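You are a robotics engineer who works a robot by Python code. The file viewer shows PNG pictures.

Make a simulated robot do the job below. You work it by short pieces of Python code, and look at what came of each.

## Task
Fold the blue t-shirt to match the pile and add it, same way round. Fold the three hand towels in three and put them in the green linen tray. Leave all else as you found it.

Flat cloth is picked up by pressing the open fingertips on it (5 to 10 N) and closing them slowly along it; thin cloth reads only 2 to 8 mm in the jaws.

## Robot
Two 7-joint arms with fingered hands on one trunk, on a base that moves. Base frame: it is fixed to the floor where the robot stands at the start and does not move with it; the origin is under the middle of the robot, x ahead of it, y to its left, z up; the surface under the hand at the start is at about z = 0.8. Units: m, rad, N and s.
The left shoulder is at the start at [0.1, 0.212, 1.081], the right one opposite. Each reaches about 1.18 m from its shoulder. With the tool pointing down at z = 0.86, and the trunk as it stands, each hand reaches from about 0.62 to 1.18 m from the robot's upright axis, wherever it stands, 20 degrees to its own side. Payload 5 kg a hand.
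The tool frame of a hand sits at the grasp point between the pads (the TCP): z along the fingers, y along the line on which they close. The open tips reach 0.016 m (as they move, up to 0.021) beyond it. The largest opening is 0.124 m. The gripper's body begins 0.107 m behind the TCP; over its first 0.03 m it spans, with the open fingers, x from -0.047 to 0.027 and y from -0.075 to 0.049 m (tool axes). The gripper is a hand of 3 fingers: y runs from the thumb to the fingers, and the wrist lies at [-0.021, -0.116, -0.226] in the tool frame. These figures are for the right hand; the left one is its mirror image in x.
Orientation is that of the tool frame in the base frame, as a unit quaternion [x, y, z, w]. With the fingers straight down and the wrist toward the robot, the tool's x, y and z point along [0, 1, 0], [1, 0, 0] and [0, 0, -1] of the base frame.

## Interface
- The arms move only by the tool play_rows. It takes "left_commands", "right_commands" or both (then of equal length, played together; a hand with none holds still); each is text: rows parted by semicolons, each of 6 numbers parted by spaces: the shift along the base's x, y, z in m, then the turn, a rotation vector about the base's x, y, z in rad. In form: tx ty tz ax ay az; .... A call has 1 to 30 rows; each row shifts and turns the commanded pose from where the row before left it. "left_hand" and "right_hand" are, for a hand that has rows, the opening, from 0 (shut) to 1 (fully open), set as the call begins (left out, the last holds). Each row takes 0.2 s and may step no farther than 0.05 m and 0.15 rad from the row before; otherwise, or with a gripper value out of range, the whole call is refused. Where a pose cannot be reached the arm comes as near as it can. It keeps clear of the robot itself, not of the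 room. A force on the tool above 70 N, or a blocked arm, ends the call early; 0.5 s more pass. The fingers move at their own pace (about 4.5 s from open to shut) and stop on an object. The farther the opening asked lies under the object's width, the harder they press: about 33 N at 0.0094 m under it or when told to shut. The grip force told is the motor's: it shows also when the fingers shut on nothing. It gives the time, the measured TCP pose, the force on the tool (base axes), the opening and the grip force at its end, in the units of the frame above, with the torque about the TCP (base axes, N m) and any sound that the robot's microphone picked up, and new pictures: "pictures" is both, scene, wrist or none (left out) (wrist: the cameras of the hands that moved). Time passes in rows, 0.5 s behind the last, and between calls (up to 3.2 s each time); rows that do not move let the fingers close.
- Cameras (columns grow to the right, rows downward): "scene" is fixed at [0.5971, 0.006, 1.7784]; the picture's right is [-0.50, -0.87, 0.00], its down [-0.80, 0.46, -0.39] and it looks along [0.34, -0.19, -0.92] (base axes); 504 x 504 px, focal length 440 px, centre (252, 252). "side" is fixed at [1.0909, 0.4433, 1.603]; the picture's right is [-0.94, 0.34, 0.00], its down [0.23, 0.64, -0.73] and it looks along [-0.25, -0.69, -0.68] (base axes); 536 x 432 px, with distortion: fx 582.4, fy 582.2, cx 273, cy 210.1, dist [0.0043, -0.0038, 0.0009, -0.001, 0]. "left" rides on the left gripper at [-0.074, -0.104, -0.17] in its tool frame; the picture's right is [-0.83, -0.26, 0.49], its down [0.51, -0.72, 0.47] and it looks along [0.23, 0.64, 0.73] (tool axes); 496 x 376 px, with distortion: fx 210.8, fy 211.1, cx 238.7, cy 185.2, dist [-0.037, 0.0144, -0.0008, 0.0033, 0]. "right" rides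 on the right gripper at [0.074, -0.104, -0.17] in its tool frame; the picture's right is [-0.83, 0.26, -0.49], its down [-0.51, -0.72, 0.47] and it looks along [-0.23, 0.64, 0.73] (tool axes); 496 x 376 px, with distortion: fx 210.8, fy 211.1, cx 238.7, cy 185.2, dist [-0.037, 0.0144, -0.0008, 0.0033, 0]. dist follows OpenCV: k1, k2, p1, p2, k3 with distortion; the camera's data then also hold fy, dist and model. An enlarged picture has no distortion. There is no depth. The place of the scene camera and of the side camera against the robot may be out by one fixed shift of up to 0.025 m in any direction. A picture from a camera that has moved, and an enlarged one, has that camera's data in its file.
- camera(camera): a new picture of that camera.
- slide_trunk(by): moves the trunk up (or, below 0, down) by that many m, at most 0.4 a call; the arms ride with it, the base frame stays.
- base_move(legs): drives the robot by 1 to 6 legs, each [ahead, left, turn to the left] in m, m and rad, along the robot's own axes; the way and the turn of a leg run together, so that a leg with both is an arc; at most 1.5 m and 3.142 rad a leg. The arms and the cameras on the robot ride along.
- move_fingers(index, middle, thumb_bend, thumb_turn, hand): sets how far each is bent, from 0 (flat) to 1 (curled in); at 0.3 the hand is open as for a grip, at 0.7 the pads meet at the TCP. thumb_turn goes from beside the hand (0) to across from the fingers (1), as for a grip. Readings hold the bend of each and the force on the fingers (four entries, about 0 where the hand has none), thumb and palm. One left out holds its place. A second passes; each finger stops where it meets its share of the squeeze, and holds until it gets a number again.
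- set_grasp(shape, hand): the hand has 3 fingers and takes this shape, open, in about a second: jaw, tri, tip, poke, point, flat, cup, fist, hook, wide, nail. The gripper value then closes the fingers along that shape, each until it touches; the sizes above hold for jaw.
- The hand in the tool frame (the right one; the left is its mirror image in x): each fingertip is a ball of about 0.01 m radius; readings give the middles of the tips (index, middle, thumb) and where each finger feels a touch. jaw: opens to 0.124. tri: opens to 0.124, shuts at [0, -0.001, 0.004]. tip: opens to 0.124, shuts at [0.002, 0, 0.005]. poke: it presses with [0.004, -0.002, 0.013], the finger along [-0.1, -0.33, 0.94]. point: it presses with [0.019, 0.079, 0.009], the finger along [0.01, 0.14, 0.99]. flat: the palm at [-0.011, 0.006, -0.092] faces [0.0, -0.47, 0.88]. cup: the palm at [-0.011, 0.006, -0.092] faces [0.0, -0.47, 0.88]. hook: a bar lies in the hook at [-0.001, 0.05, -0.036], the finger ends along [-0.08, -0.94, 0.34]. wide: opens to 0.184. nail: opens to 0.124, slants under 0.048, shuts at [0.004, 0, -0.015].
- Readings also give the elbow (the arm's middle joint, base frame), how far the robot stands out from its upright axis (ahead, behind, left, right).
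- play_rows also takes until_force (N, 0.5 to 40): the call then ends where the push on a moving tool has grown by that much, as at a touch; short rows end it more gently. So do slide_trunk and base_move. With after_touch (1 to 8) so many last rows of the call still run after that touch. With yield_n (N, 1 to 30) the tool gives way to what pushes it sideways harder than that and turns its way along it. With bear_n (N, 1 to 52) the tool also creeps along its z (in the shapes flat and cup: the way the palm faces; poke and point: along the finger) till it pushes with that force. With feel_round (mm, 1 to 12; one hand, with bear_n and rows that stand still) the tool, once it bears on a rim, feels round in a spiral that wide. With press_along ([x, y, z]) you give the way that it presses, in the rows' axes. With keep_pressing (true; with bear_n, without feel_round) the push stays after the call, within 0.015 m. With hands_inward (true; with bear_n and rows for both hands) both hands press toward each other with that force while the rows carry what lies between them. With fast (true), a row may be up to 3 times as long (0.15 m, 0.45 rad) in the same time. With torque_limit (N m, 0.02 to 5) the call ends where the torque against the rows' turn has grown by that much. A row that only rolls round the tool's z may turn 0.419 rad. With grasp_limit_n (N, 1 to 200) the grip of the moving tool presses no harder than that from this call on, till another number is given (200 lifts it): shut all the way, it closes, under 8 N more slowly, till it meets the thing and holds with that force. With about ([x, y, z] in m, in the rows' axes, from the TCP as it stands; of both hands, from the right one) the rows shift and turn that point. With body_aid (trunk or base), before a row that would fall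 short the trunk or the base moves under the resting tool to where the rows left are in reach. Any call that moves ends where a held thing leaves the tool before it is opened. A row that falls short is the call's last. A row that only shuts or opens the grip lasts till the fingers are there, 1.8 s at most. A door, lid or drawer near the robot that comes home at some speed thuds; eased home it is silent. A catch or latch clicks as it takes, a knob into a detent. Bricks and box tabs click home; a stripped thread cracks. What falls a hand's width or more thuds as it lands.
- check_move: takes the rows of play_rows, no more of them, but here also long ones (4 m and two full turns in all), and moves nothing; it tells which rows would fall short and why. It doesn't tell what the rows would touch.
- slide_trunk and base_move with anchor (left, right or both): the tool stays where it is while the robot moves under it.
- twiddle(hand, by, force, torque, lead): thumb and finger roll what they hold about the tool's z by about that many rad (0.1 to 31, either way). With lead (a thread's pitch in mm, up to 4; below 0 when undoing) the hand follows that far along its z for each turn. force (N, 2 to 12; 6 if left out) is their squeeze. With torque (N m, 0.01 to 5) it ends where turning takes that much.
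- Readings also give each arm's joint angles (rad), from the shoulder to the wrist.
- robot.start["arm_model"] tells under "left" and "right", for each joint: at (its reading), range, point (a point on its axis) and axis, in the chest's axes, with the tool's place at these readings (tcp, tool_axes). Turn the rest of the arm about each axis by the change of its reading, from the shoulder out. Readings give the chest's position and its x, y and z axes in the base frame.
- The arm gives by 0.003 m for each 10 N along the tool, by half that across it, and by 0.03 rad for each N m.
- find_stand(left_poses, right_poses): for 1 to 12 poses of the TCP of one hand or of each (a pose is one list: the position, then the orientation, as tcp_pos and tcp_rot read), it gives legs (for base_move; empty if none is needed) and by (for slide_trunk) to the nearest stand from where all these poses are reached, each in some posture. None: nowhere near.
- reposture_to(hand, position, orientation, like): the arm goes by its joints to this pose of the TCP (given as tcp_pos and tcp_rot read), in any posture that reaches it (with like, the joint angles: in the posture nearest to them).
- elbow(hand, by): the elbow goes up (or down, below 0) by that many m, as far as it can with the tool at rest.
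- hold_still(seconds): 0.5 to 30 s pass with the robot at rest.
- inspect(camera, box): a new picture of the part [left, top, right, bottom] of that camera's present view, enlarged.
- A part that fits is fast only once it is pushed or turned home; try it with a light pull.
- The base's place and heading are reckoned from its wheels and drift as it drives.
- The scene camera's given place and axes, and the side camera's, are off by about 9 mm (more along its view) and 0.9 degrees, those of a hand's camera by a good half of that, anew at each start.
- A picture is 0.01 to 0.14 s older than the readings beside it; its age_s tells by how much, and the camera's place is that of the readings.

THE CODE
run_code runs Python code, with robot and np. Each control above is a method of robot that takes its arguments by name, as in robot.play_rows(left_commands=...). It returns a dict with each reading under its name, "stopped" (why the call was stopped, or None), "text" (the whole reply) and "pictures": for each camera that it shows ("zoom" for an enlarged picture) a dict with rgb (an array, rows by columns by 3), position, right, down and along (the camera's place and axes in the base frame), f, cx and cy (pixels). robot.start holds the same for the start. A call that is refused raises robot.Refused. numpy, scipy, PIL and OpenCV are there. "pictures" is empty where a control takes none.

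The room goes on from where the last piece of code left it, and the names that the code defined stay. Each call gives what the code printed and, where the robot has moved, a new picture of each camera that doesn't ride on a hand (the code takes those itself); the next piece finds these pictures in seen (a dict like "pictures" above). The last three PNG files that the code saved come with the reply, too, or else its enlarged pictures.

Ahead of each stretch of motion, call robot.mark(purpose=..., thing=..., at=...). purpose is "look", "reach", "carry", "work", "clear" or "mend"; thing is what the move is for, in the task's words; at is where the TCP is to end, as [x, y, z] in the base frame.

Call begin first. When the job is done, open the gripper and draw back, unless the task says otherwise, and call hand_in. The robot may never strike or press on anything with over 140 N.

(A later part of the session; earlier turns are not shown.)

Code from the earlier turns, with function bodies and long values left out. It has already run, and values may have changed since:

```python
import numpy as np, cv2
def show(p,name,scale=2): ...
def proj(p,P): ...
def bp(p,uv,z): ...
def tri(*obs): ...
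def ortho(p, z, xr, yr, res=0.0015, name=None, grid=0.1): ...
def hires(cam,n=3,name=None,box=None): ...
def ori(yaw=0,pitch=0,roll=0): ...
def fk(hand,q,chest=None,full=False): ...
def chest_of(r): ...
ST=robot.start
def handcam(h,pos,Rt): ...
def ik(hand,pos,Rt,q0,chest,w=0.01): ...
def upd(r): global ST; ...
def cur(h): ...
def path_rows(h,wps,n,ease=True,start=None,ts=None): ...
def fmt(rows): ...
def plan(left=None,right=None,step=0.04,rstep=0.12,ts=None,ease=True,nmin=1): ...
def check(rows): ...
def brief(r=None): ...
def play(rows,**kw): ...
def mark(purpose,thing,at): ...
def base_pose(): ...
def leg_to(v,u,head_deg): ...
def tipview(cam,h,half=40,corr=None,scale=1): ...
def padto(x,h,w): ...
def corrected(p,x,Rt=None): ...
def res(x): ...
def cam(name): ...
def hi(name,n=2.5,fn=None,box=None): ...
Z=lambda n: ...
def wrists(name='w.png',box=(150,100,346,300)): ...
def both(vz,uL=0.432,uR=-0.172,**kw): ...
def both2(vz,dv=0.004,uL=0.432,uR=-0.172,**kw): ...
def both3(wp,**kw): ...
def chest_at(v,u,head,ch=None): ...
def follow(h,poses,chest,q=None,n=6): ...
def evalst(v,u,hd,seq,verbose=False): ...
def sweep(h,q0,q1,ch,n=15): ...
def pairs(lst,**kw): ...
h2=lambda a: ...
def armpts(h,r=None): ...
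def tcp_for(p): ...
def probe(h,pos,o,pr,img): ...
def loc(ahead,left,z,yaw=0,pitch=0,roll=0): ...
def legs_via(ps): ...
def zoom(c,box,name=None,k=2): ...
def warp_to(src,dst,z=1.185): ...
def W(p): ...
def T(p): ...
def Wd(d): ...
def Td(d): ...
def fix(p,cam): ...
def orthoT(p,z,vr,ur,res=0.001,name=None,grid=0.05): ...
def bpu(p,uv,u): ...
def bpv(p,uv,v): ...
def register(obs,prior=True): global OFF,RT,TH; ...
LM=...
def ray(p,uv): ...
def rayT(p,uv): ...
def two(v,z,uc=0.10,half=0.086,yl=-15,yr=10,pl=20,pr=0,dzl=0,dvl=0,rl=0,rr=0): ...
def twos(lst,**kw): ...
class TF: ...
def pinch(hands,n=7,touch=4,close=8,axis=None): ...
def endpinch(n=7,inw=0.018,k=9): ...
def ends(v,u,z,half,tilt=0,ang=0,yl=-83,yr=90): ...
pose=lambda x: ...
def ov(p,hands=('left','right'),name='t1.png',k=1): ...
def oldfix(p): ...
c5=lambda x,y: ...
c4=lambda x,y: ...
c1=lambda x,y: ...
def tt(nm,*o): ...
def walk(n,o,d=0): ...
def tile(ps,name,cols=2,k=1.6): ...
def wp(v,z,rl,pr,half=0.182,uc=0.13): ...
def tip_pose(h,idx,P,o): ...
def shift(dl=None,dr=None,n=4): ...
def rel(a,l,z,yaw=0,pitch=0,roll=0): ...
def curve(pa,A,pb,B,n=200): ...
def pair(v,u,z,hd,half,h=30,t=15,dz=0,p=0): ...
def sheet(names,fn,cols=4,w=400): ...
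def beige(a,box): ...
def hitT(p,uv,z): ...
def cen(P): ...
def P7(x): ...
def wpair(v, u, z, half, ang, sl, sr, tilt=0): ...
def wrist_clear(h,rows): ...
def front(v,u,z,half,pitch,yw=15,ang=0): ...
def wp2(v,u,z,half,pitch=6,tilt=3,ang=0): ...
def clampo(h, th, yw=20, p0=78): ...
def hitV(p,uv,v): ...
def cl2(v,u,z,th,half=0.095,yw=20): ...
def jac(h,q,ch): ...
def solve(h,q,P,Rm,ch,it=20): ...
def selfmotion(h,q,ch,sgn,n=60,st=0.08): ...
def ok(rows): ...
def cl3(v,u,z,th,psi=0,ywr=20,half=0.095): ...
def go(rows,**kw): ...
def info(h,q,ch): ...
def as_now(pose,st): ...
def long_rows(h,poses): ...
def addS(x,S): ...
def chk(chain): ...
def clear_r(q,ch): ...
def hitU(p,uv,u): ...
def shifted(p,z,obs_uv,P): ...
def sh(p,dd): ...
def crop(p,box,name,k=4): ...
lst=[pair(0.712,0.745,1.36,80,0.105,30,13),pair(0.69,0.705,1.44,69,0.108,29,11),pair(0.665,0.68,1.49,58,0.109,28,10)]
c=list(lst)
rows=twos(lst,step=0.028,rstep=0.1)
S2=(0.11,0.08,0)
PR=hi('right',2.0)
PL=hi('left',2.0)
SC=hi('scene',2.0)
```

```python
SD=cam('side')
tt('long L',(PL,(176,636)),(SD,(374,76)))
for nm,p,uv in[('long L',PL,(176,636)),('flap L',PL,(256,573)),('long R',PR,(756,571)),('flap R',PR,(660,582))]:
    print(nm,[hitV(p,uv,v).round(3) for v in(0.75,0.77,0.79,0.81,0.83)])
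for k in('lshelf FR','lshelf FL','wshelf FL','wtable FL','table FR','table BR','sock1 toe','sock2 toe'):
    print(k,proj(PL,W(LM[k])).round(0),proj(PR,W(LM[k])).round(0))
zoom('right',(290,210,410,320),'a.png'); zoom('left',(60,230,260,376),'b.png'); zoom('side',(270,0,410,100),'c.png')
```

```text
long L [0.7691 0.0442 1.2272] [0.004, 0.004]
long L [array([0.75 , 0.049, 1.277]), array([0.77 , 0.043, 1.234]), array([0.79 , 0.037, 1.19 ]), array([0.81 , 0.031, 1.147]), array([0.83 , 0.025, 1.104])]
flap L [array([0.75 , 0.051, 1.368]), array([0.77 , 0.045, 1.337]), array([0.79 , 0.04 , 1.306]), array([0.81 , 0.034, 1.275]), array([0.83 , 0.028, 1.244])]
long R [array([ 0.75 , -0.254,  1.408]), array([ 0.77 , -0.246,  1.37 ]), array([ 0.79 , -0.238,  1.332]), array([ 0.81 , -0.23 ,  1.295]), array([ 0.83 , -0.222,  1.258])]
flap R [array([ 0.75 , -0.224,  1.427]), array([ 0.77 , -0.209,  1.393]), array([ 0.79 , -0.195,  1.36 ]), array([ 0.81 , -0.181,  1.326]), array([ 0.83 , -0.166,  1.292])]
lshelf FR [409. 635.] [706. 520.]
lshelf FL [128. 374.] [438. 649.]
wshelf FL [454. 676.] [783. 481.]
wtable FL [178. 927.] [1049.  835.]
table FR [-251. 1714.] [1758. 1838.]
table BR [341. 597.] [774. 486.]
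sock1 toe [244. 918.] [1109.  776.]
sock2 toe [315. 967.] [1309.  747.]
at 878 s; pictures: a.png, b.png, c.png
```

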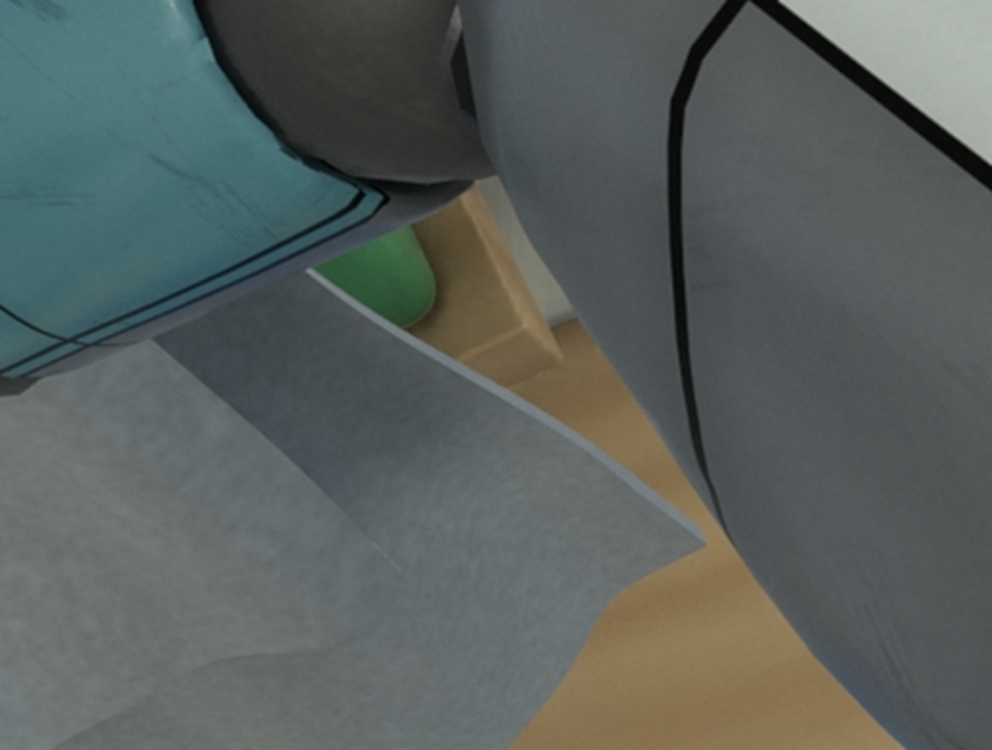

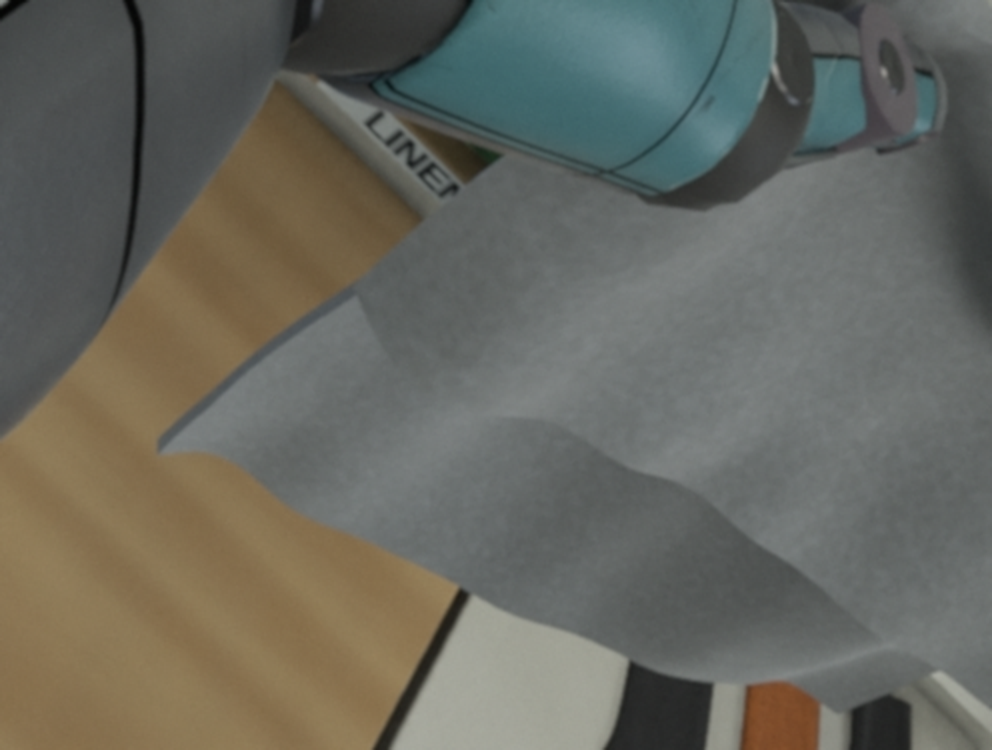

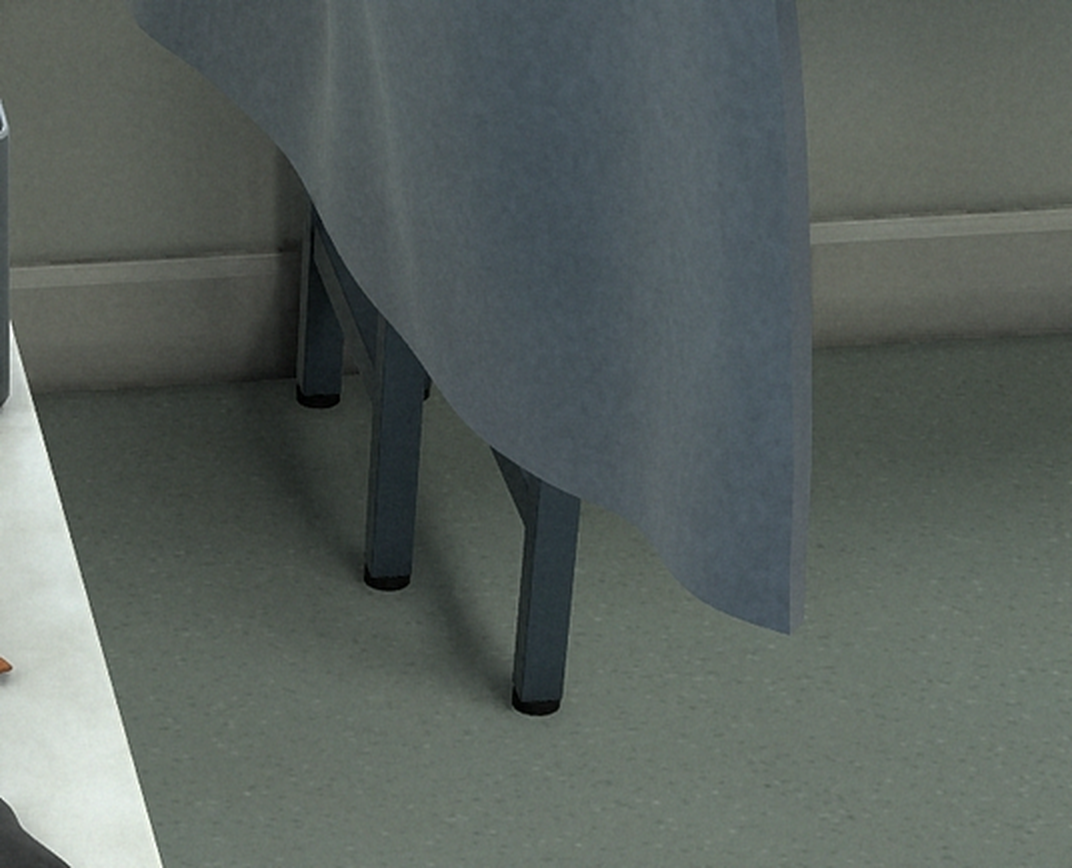

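```python
lst=[pair(0.87,-0.005,1.515,3,0.111,24,12),pair(0.995,0.042,1.522,0,0.112,20,14)]
rows=twos(lst,step=0.026,rstep=0.1); print(len(rows['left']))
mark('carry','grey hand towel',lst[-1][0][0])
r=go(rows); brief(); print(armpts('left'),armpts('right'))
print({h:np.round(ST[h+'_joint angles'],2) for h in('left','right')})
PR=hi('right',2.0); PL=hi('left',2.0); ov(PL,('left','right'),'a.png',1); ov(PR,('left','right'),'b.png',1)
SD=hi('side',2.0); show(SD,'c.png',1)
for k in('lshelf FR','lshelf FL','wshelf FL','table BR'):
    print(k,proj(PL,W(LM[k])).round(0),proj(PR,W(LM[k])).round(0))
```

```text
13
t 881.4 stopped: None
  left T [0.9937 0.1528 1.5225] yaw,roll,-pitch [ 19.9 -76.2  -0.1] F [0.6, 0.7, 0.8] w 0.0 g 33.1 elbowT [0.62 0.44 1.17]
  right T [ 0.9942 -0.0721  1.5221] yaw,roll,-pitch [-20.4  76.4   0.5] F [-0.9, 0.3, 0.5] w 0.0 g 33.0 elbowT [ 0.49 -0.48  1.37]
{'elbow': array([0.618, 0.44 , 1.173]), 'bulge': array([0.736, 0.368, 1.411]), 'wrist': array([0.808, 0.324, 1.556])} {'elbow': array([ 0.486, -0.481,  1.367]), 'bulge': array([ 0.686, -0.334,  1.484]), 'wrist': array([ 0.809, -0.243,  1.556])}
{'left': array([ 1.65,  0.35, -0.29,  1.61,  0.84, -1.29,  1.48]), 'right': array([ 2.2 ,  0.88, -1.31,  1.57,  1.46, -0.64,  1.67])}
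lshelf FR [464. 831.] [1005.  726.]
lshelf FL [-30. 728.] [493. 815.]
wshelf FL [519. 841.] [1190.  692.]
table BR [354. 675.] [913. 566.]
at 884 s; pictures: scene, side, a.png, b.png, c.png
```

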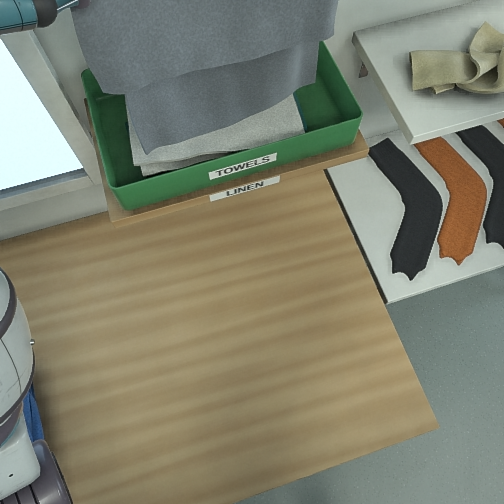

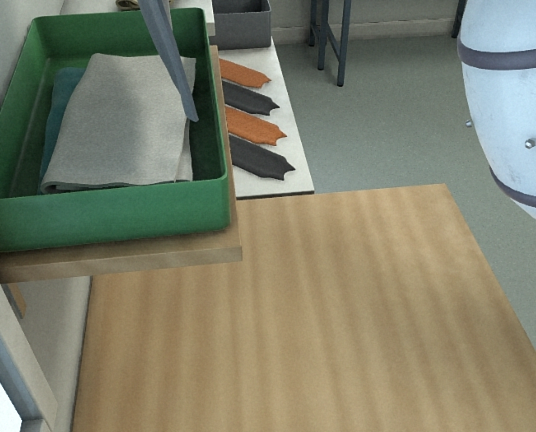

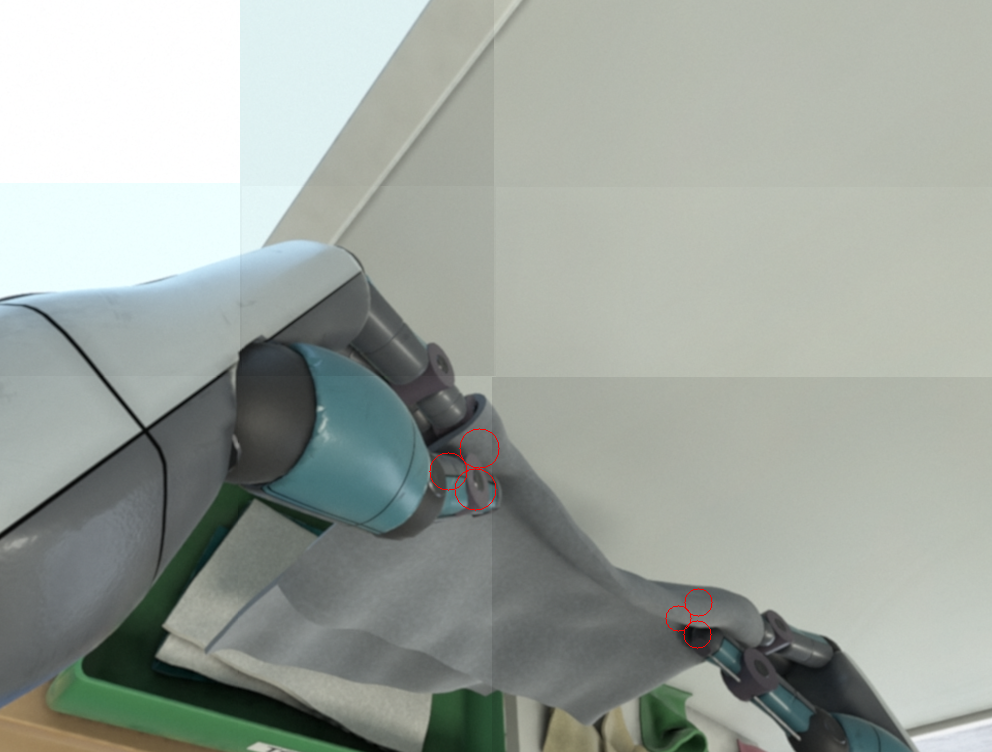

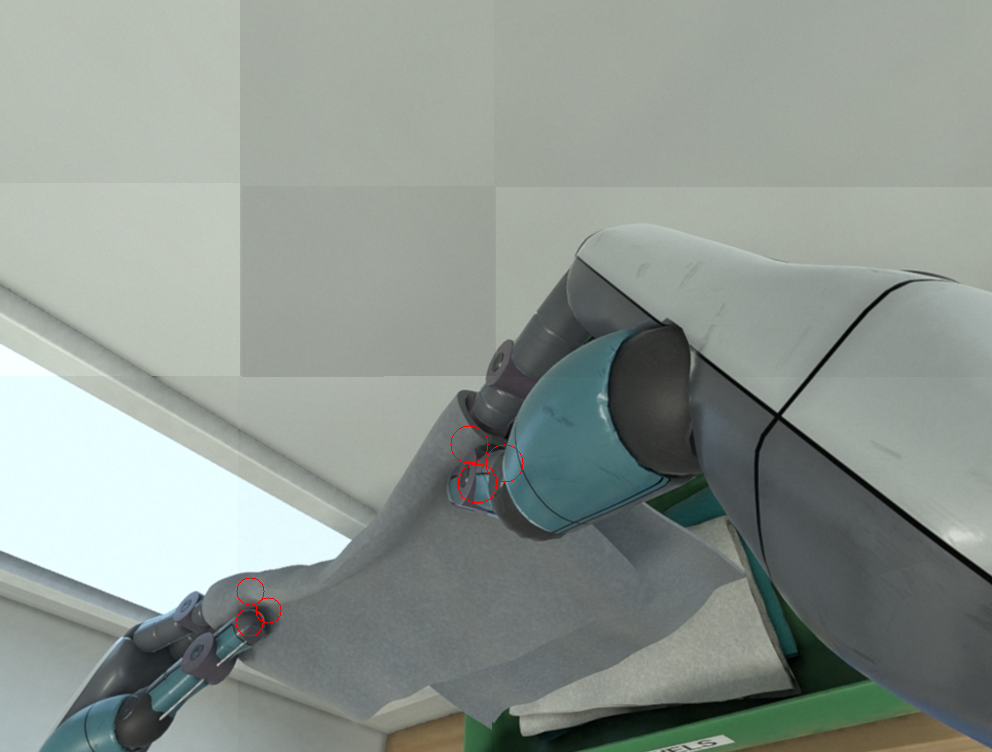

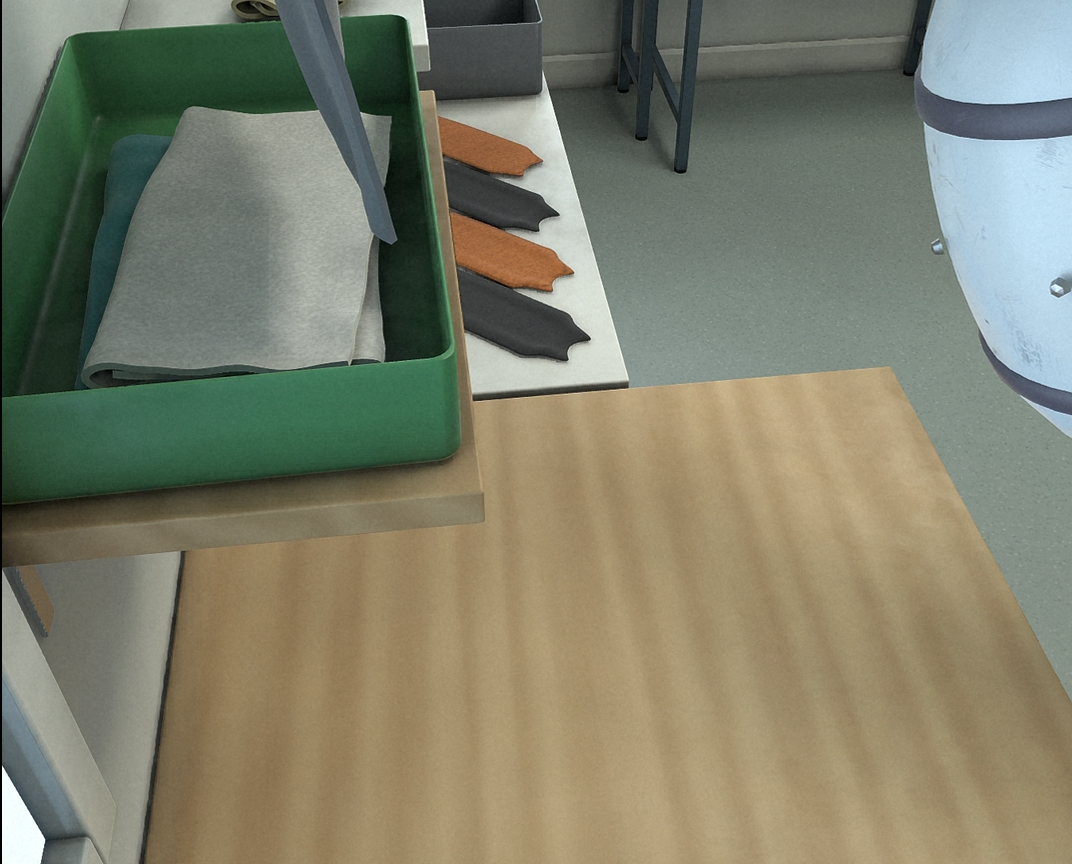

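```python
SC=hi('scene',2.0); show(SC,'a.png',1)
A1=tt('w near-left top',(SC,(268,330)),(SD,(350,364)))
A2=tt('w near-left bot',(SC,(285,351)),(SD,(384,362)))
SCp=hi('scene',2.0)
A3=tt('w far-right',(SC,(572,139)),(SD,(191,107)))
A4=tt('w far-left',(SC,(251,197)),(SD,(84,368)))
tt('wrist: near-left top',(PL,(163,628)),(PR,(509,711)))
tt('wrist: near-left bot',(PL,(155,657)),(PR,(520,733)))
register([(PL,(163,628),A1),(PL,(155,657),A2),(PL,(255,501),A4),(PR,(509,711),A1),(PR,(520,733),A2),(PR,(725,517),A3)])
brief(); print(base_pose())
```

```text
w near-left top [1.0111 0.192  1.2039] [0.0006, 0.0006]
w near-left bot [0.9939 0.1842 1.1967] [0.001, 0.001]
w far-right [ 1.1137 -0.094   1.2055] [0.0, 0.0]
w far-left [1.1442 0.1771 1.2032] [0.0009, 0.0009]
wrist: near-left top [1.0161 0.186  1.2096] [0.0002, 0.0002]
wrist: near-left bot [0.9989 0.1793 1.2014] [0.001, 0.001]
reg -0.92 [0.0075 0.0066] res mm [-1. -0. -0.  1. -3.  1.  4. -1.  3. -3. -1.  2.]
t 881.4 stopped: None
  left T [0.9871 0.1585 1.5225] yaw,roll,-pitch [ 20.8 -76.2  -0.1] F [0.6, 0.7, 0.8] w 0.0 g 33.1 elbowT [0.61 0.44 1.17]
  right T [ 0.9912 -0.0664  1.5221] yaw,roll,-pitch [-19.5  76.4   0.5] F [-0.9, 0.3, 0.5] w 0.0 g 33.0 elbowT [ 0.49 -0.48  1.37]
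(array([0.1093, 0.0732]), np.float64(-0.08789772324806758))
at 884 s; pictures: a.png
```

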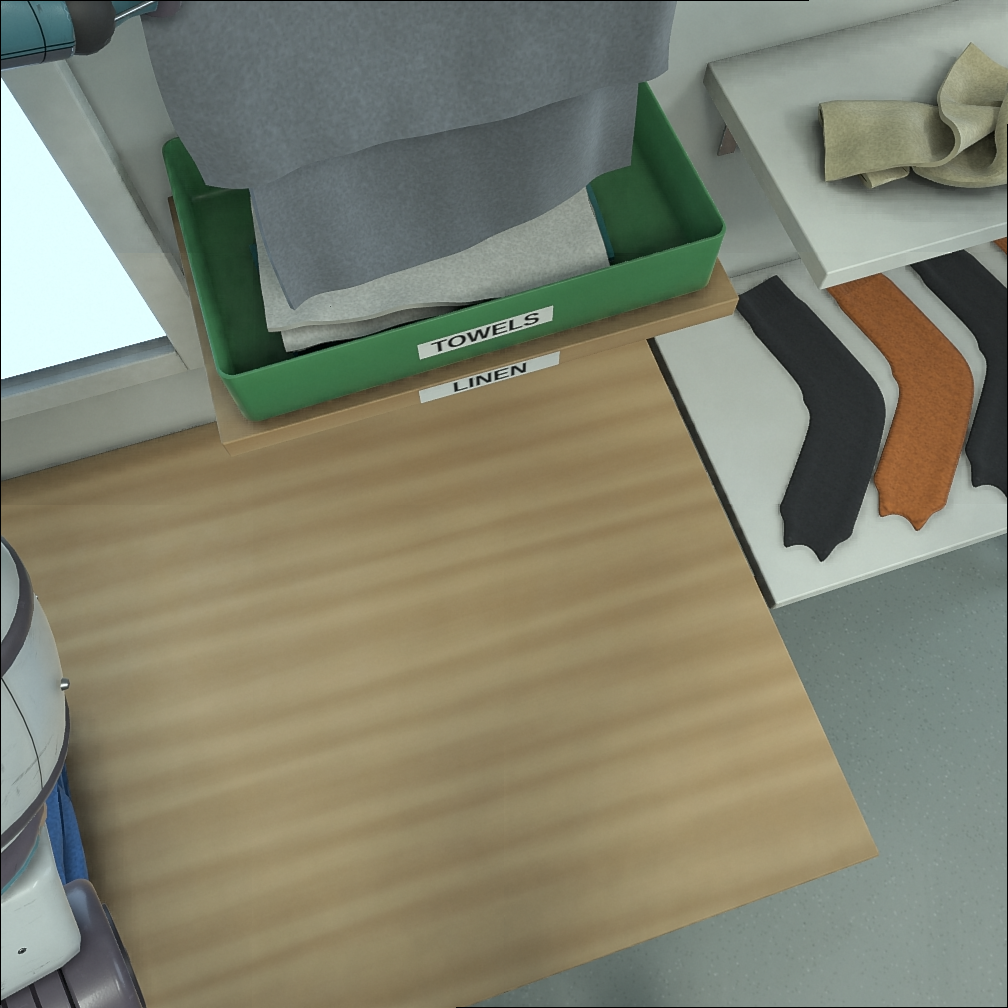

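```python
SC=hi('scene',2.0); SD=hi('side',2.0)
tt('long L',(SC,(296,310)),(SD,(392,243)))
tt('long L',(SC,(296,310)),(PL,(206,652)))
tt('long L',(PR,(490,726)),(PL,(206,652)))
tt('long R',(SC,(632,164)),(PR,(746,576)))
tt('long R',(SC,(632,164)),(PL,(490,695)))
tt('flap L',(SC,(206,184)),(PL,(277,584)))
tt('flap L',(SC,(206,184)),(PR,(362,722)))
tt('flap R',(SC,(668,70)),(PL,(587,725)))
tt('flap R',(SC,(668,70)),(PR,(632,594)))
print('hem',curve(SC,[(330,292),(380,278),(440,256),(500,228),(560,198),(600,174)],PR,[(490,726),(510,706),(545,698),(580,678),(620,660),(660,641),(700,604),(746,576)]))
print('flap',curve(SC,[(250,189),(300,170),(360,151),(440,134),(520,114),(600,86)],PR,[(362,722),(395,700),(435,684),(480,667),(520,655),(560,640),(600,616),(632,594)]))
```

```text
long L [0.9836 0.1641 1.2557] [0.0015, 0.0015]
long L [0.9871 0.1642 1.2499] [0.0011, 0.0011]
long L [0.9808 0.1673 1.2663] [0.0009, 0.0009]
long R [ 1.0228 -0.1018  1.2676] [0.0035, 0.0035]
long R [ 1.014  -0.1003  1.2782] [0.0037, 0.0037]
flap L [0.9679 0.1832 1.4021] [0.0018, 0.0018]
flap L [0.9602 0.1826 1.4012] [0.0047, 0.0047]
flap R [ 0.9626 -0.0847  1.402 ] [0.0001, 0.0001]
flap R [ 0.9576 -0.0768  1.4151] [0.0064, 0.0064]
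hem [[ 0.9985  0.1382  1.2433  0.    ]
 [ 1.0046  0.0999  1.2357  0.    ]
 [ 1.0116  0.0514  1.2331  0.0002]
 [ 1.0089  0.0042  1.2494  0.    ]
 [ 1.0381 -0.0547  1.2289  0.0002]
 [ 1.0322 -0.0839  1.2505  0.0002]]
flap [[ 0.9646  0.163   1.3921  0.    ]
 [ 0.9652  0.1335  1.3956  0.    ]
 [ 0.9643  0.0987  1.399   0.    ]
 [ 0.9666  0.0519  1.3942  0.0002]
 [ 0.9651  0.0045  1.3952  0.    ]
 [ 0.9744 -0.0484  1.3912  0.    ]]
at 884 s; pictures: 3893_zoom.png, 3894_zoom.png, 3895_zoom.png
```

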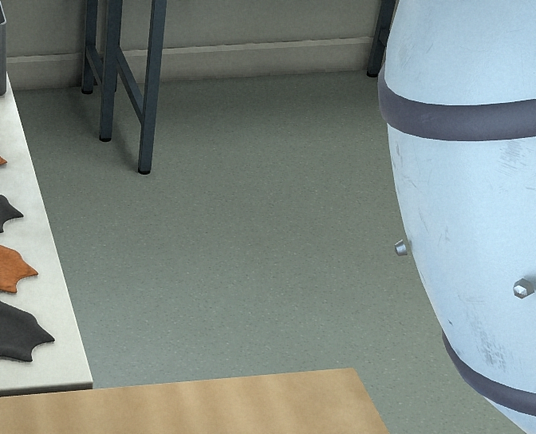

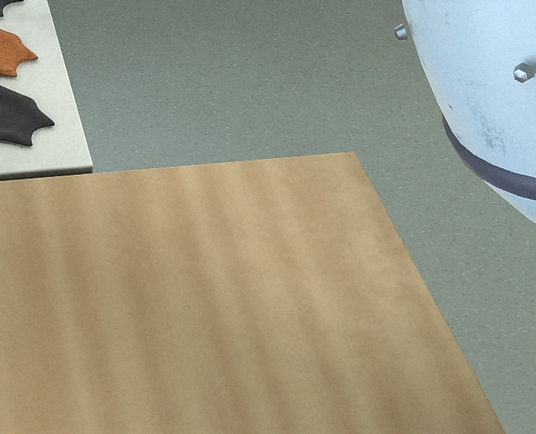

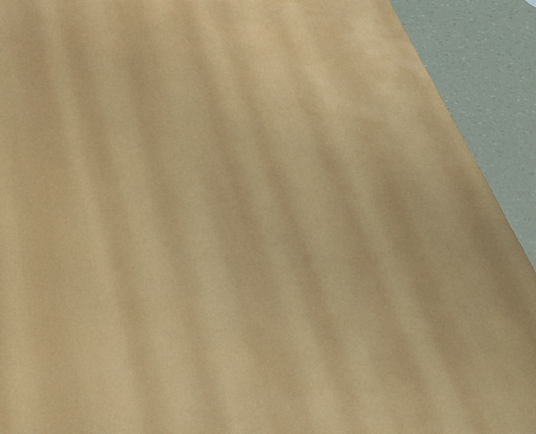

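```python
uc=0.052; hf=0.112
lst=[pair(0.988,uc,1.485,-4,hf,19,16),pair(0.995,uc,1.462,-4,hf,19,18),pair(1.033,uc,1.426,-2,hf,20,20),pair(1.10,uc,1.376,0,hf,24,22),pair(1.152,uc,1.340,0,hf,28,24)]
rows=twos(lst,step=0.02,rstep=0.1,ts=[0,3.5,5.5,9,14,18]); print(len(rows['left']))
mark('work','grey hand towel',lst[-1][0][0])
r=go(rows); brief(); print(armpts('left'),armpts('right'))
PR=cam('right'); PL=cam('left'); tile([PL,PR],'c.png')
zd=zoom('side',(0,0,260,230),'a.png'); zs=zoom('scene',(70,0,370,230),'b.png')
```

```text
19
t 888.6 stopped: None
  left T [1.1522 0.1642 1.3397] yaw,roll,-pitch [ 28.1 -65.9   0.2] F [0.1, 0.8, 0.7] w 0.0 g 33.6 elbowT [0.61 0.4  1.15]
  right T [ 1.1521 -0.0591  1.3399] yaw,roll,-pitch [-27.7  65.8  -0.2] F [-1.2, 0.5, 0.6] w 0.0 g 33.1 elbowT [ 0.57 -0.4   1.33]
{'elbow': array([0.611, 0.403, 1.146]), 'bulge': array([0.821, 0.339, 1.311]), 'wrist': array([0.949, 0.299, 1.413])} {'elbow': array([ 0.566, -0.401,  1.331]), 'bulge': array([ 0.803, -0.273,  1.382]), 'wrist': array([ 0.949, -0.195,  1.413])}
at 889 s; pictures: scene, side, c.png, a.png, b.png
```

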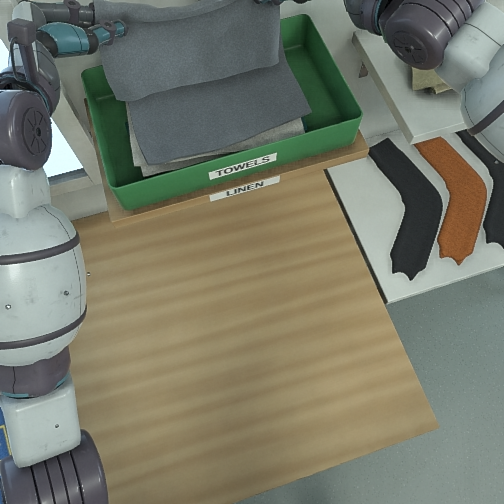

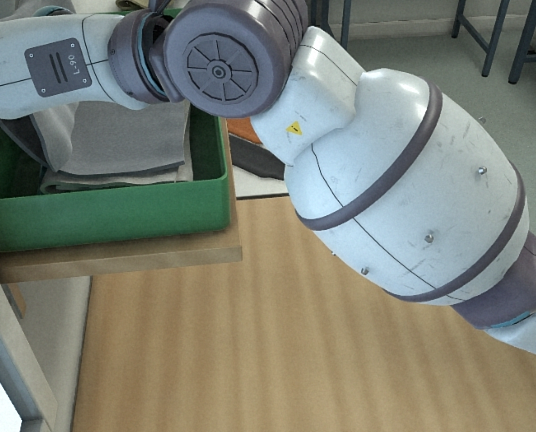

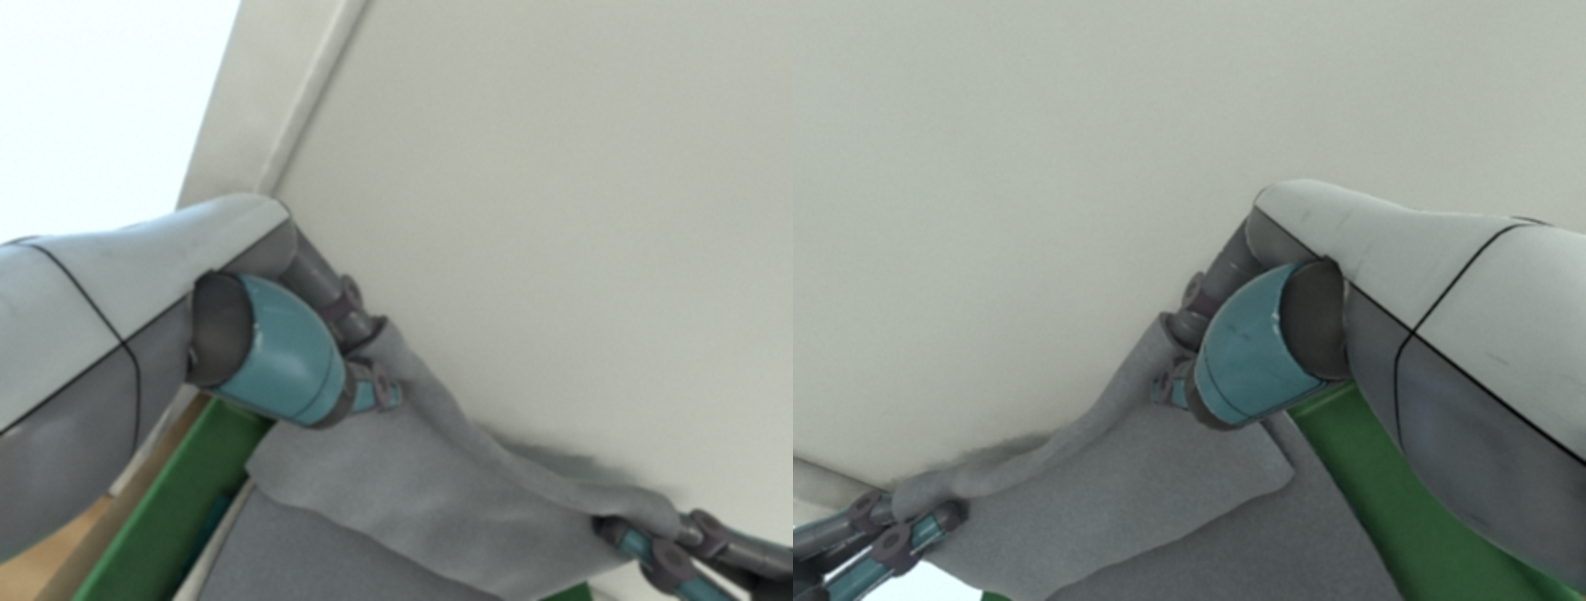

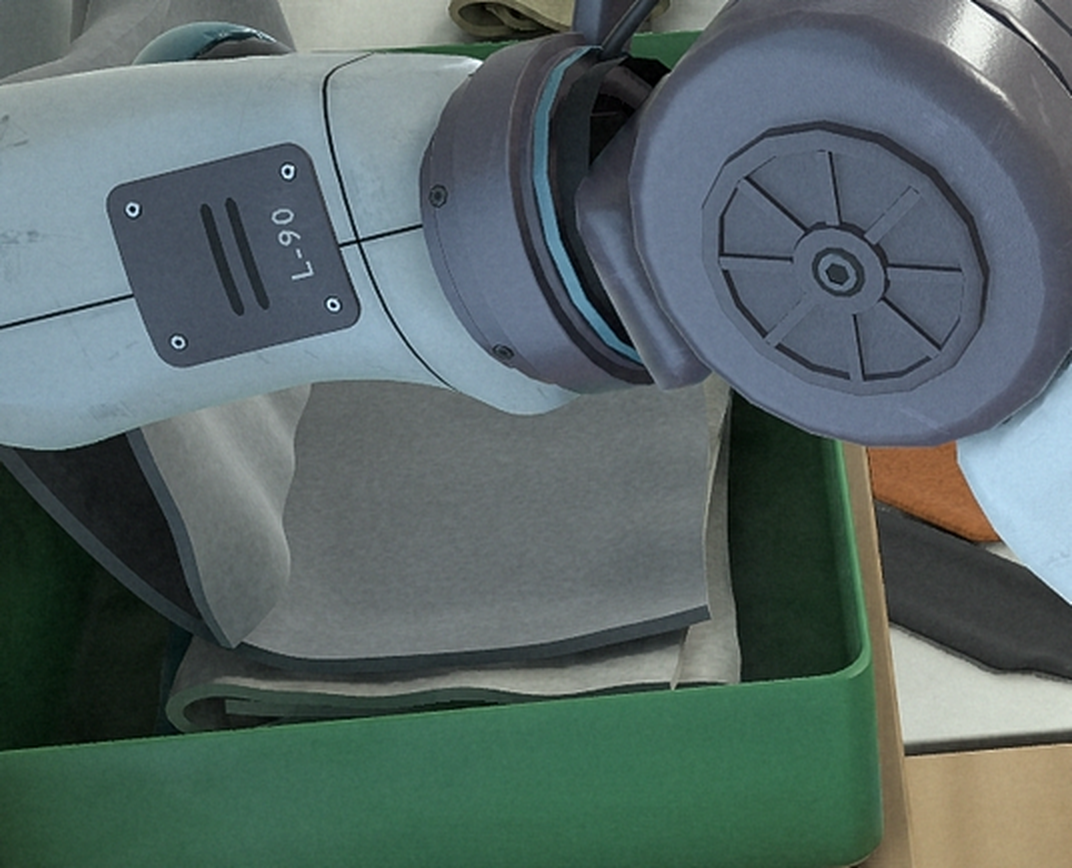

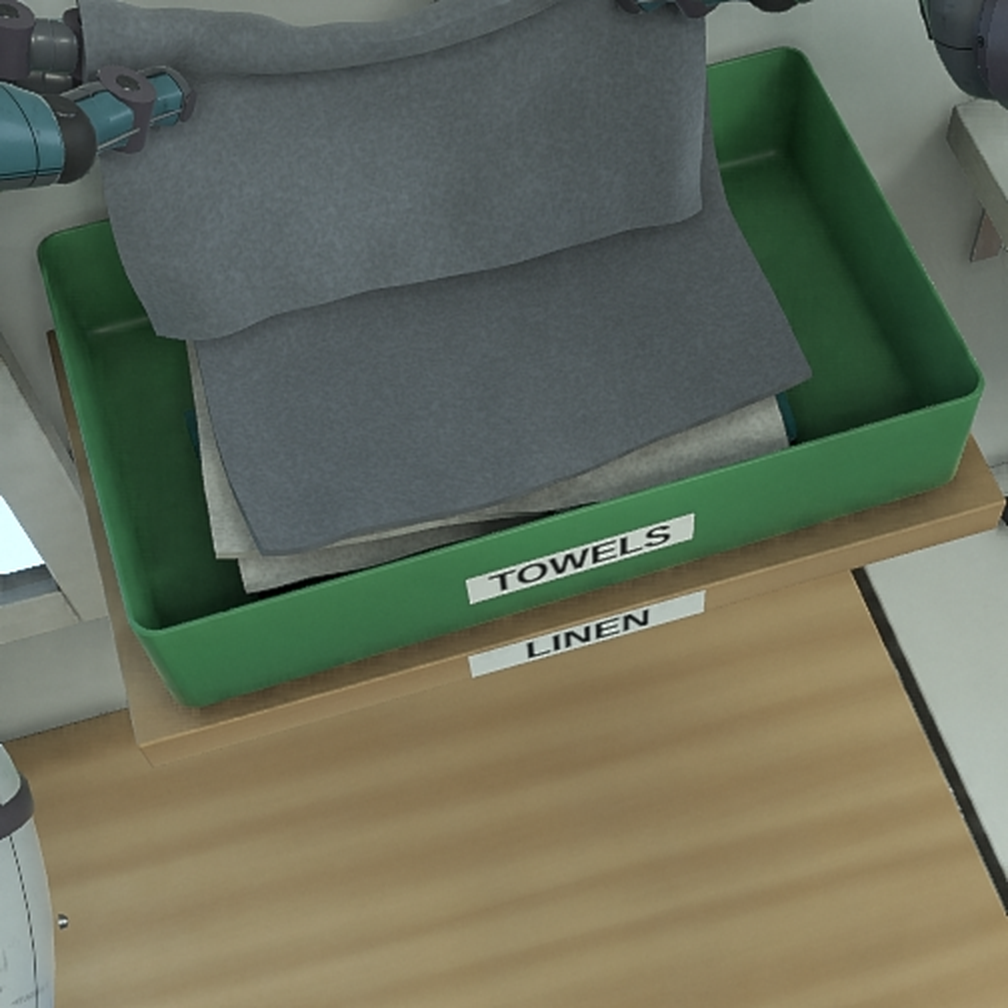

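```python
tt('hem L',(zs,h2((261,553))),(zd,h2((708,612))))
tt('flap L',(zs,h2((157,334))),(zd,h2((235,646))))
tt('flap L',(zs,h2((157,334))),(PL,(245/1.6,468/1.6)))
tt('flap R',(zs,h2((701,211))),(PR,((1295-794)/1.6,470/1.6)))
print('hem R',hitT(zs,h2((810,376)),1.212), 'hem mid',hitT(zs,h2((540,485)),1.212))
print('flap mid',[hitT(zs,h2(uv),1.215) for uv in[(220,338),(300,311),(400,287),(500,268),(600,241)]])
orthoT(zs,1.212,(0.94,1.22),(-0.18,0.26),0.00045,'a.png',0.025)
```

```text
hem L [0.9999 0.1712 1.2117] [0.0011, 0.0011]
flap L [1.1213 0.1891 1.2279] [0.0003, 0.0003]
flap L [1.1267 0.1894 1.223 ] [0.0002, 0.0002]
flap R [ 1.1212 -0.0786  1.2224] [0.005, 0.005]
hem R [ 1.0114 -0.0986  1.212 ] hem mid [0.9931 0.0414 1.212 ]
flap mid [array([1.1221, 0.1621, 1.215 ]), array([1.1257, 0.1217, 1.215 ]), array([1.1244, 0.0718, 1.215 ]), array([1.1201, 0.0222, 1.215 ]), array([ 1.1206, -0.0297,  1.215 ])]
at 889 s; pictures: a.png
```

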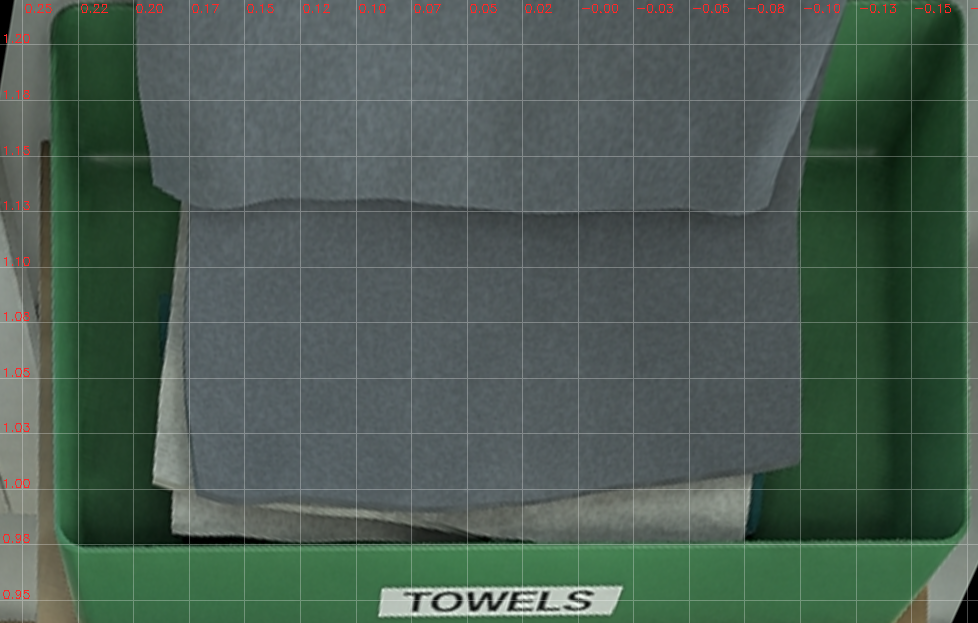

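```python
uc=0.047
lst=[pair(1.151,uc+0.003,1.317,0,hf,27,24),pair(1.128,uc,1.322,0,hf,24,24),pair(1.090,uc,1.316,0,hf,20,25)]
rows=twos(lst,step=0.014,rstep=0.1); print(len(rows['left']))
mark('work','grey hand towel',pair(1.032,uc,1.255,0,hf,16,28)[0][0])
r=go(rows); brief()
PR=cam('right'); PL=cam('left'); tile([PL,PR],'c.png')
zd=zoom('side',(0,30,260,240),'a.png'); zs=zoom('scene',(70,0,370,230),'b.png')
```

```text
10
t 891.9 stopped: None
  left T [1.0905 0.1583 1.316 ] yaw,roll,-pitch [ 19.3 -64.9  -1. ] F [0.9, 0.4, 0.3] w 0.0 g 32.8 elbowT [0.59 0.43 1.11]
  right T [ 1.0898 -0.0656  1.3166] yaw,roll,-pitch [-20.5  65.    0.4] F [-0.7, 0.3, 0.9] w 0.0 g 32.9 elbowT [ 0.53 -0.45  1.31]
at 892 s; pictures: scene, side, c.png, a.png, b.png
```

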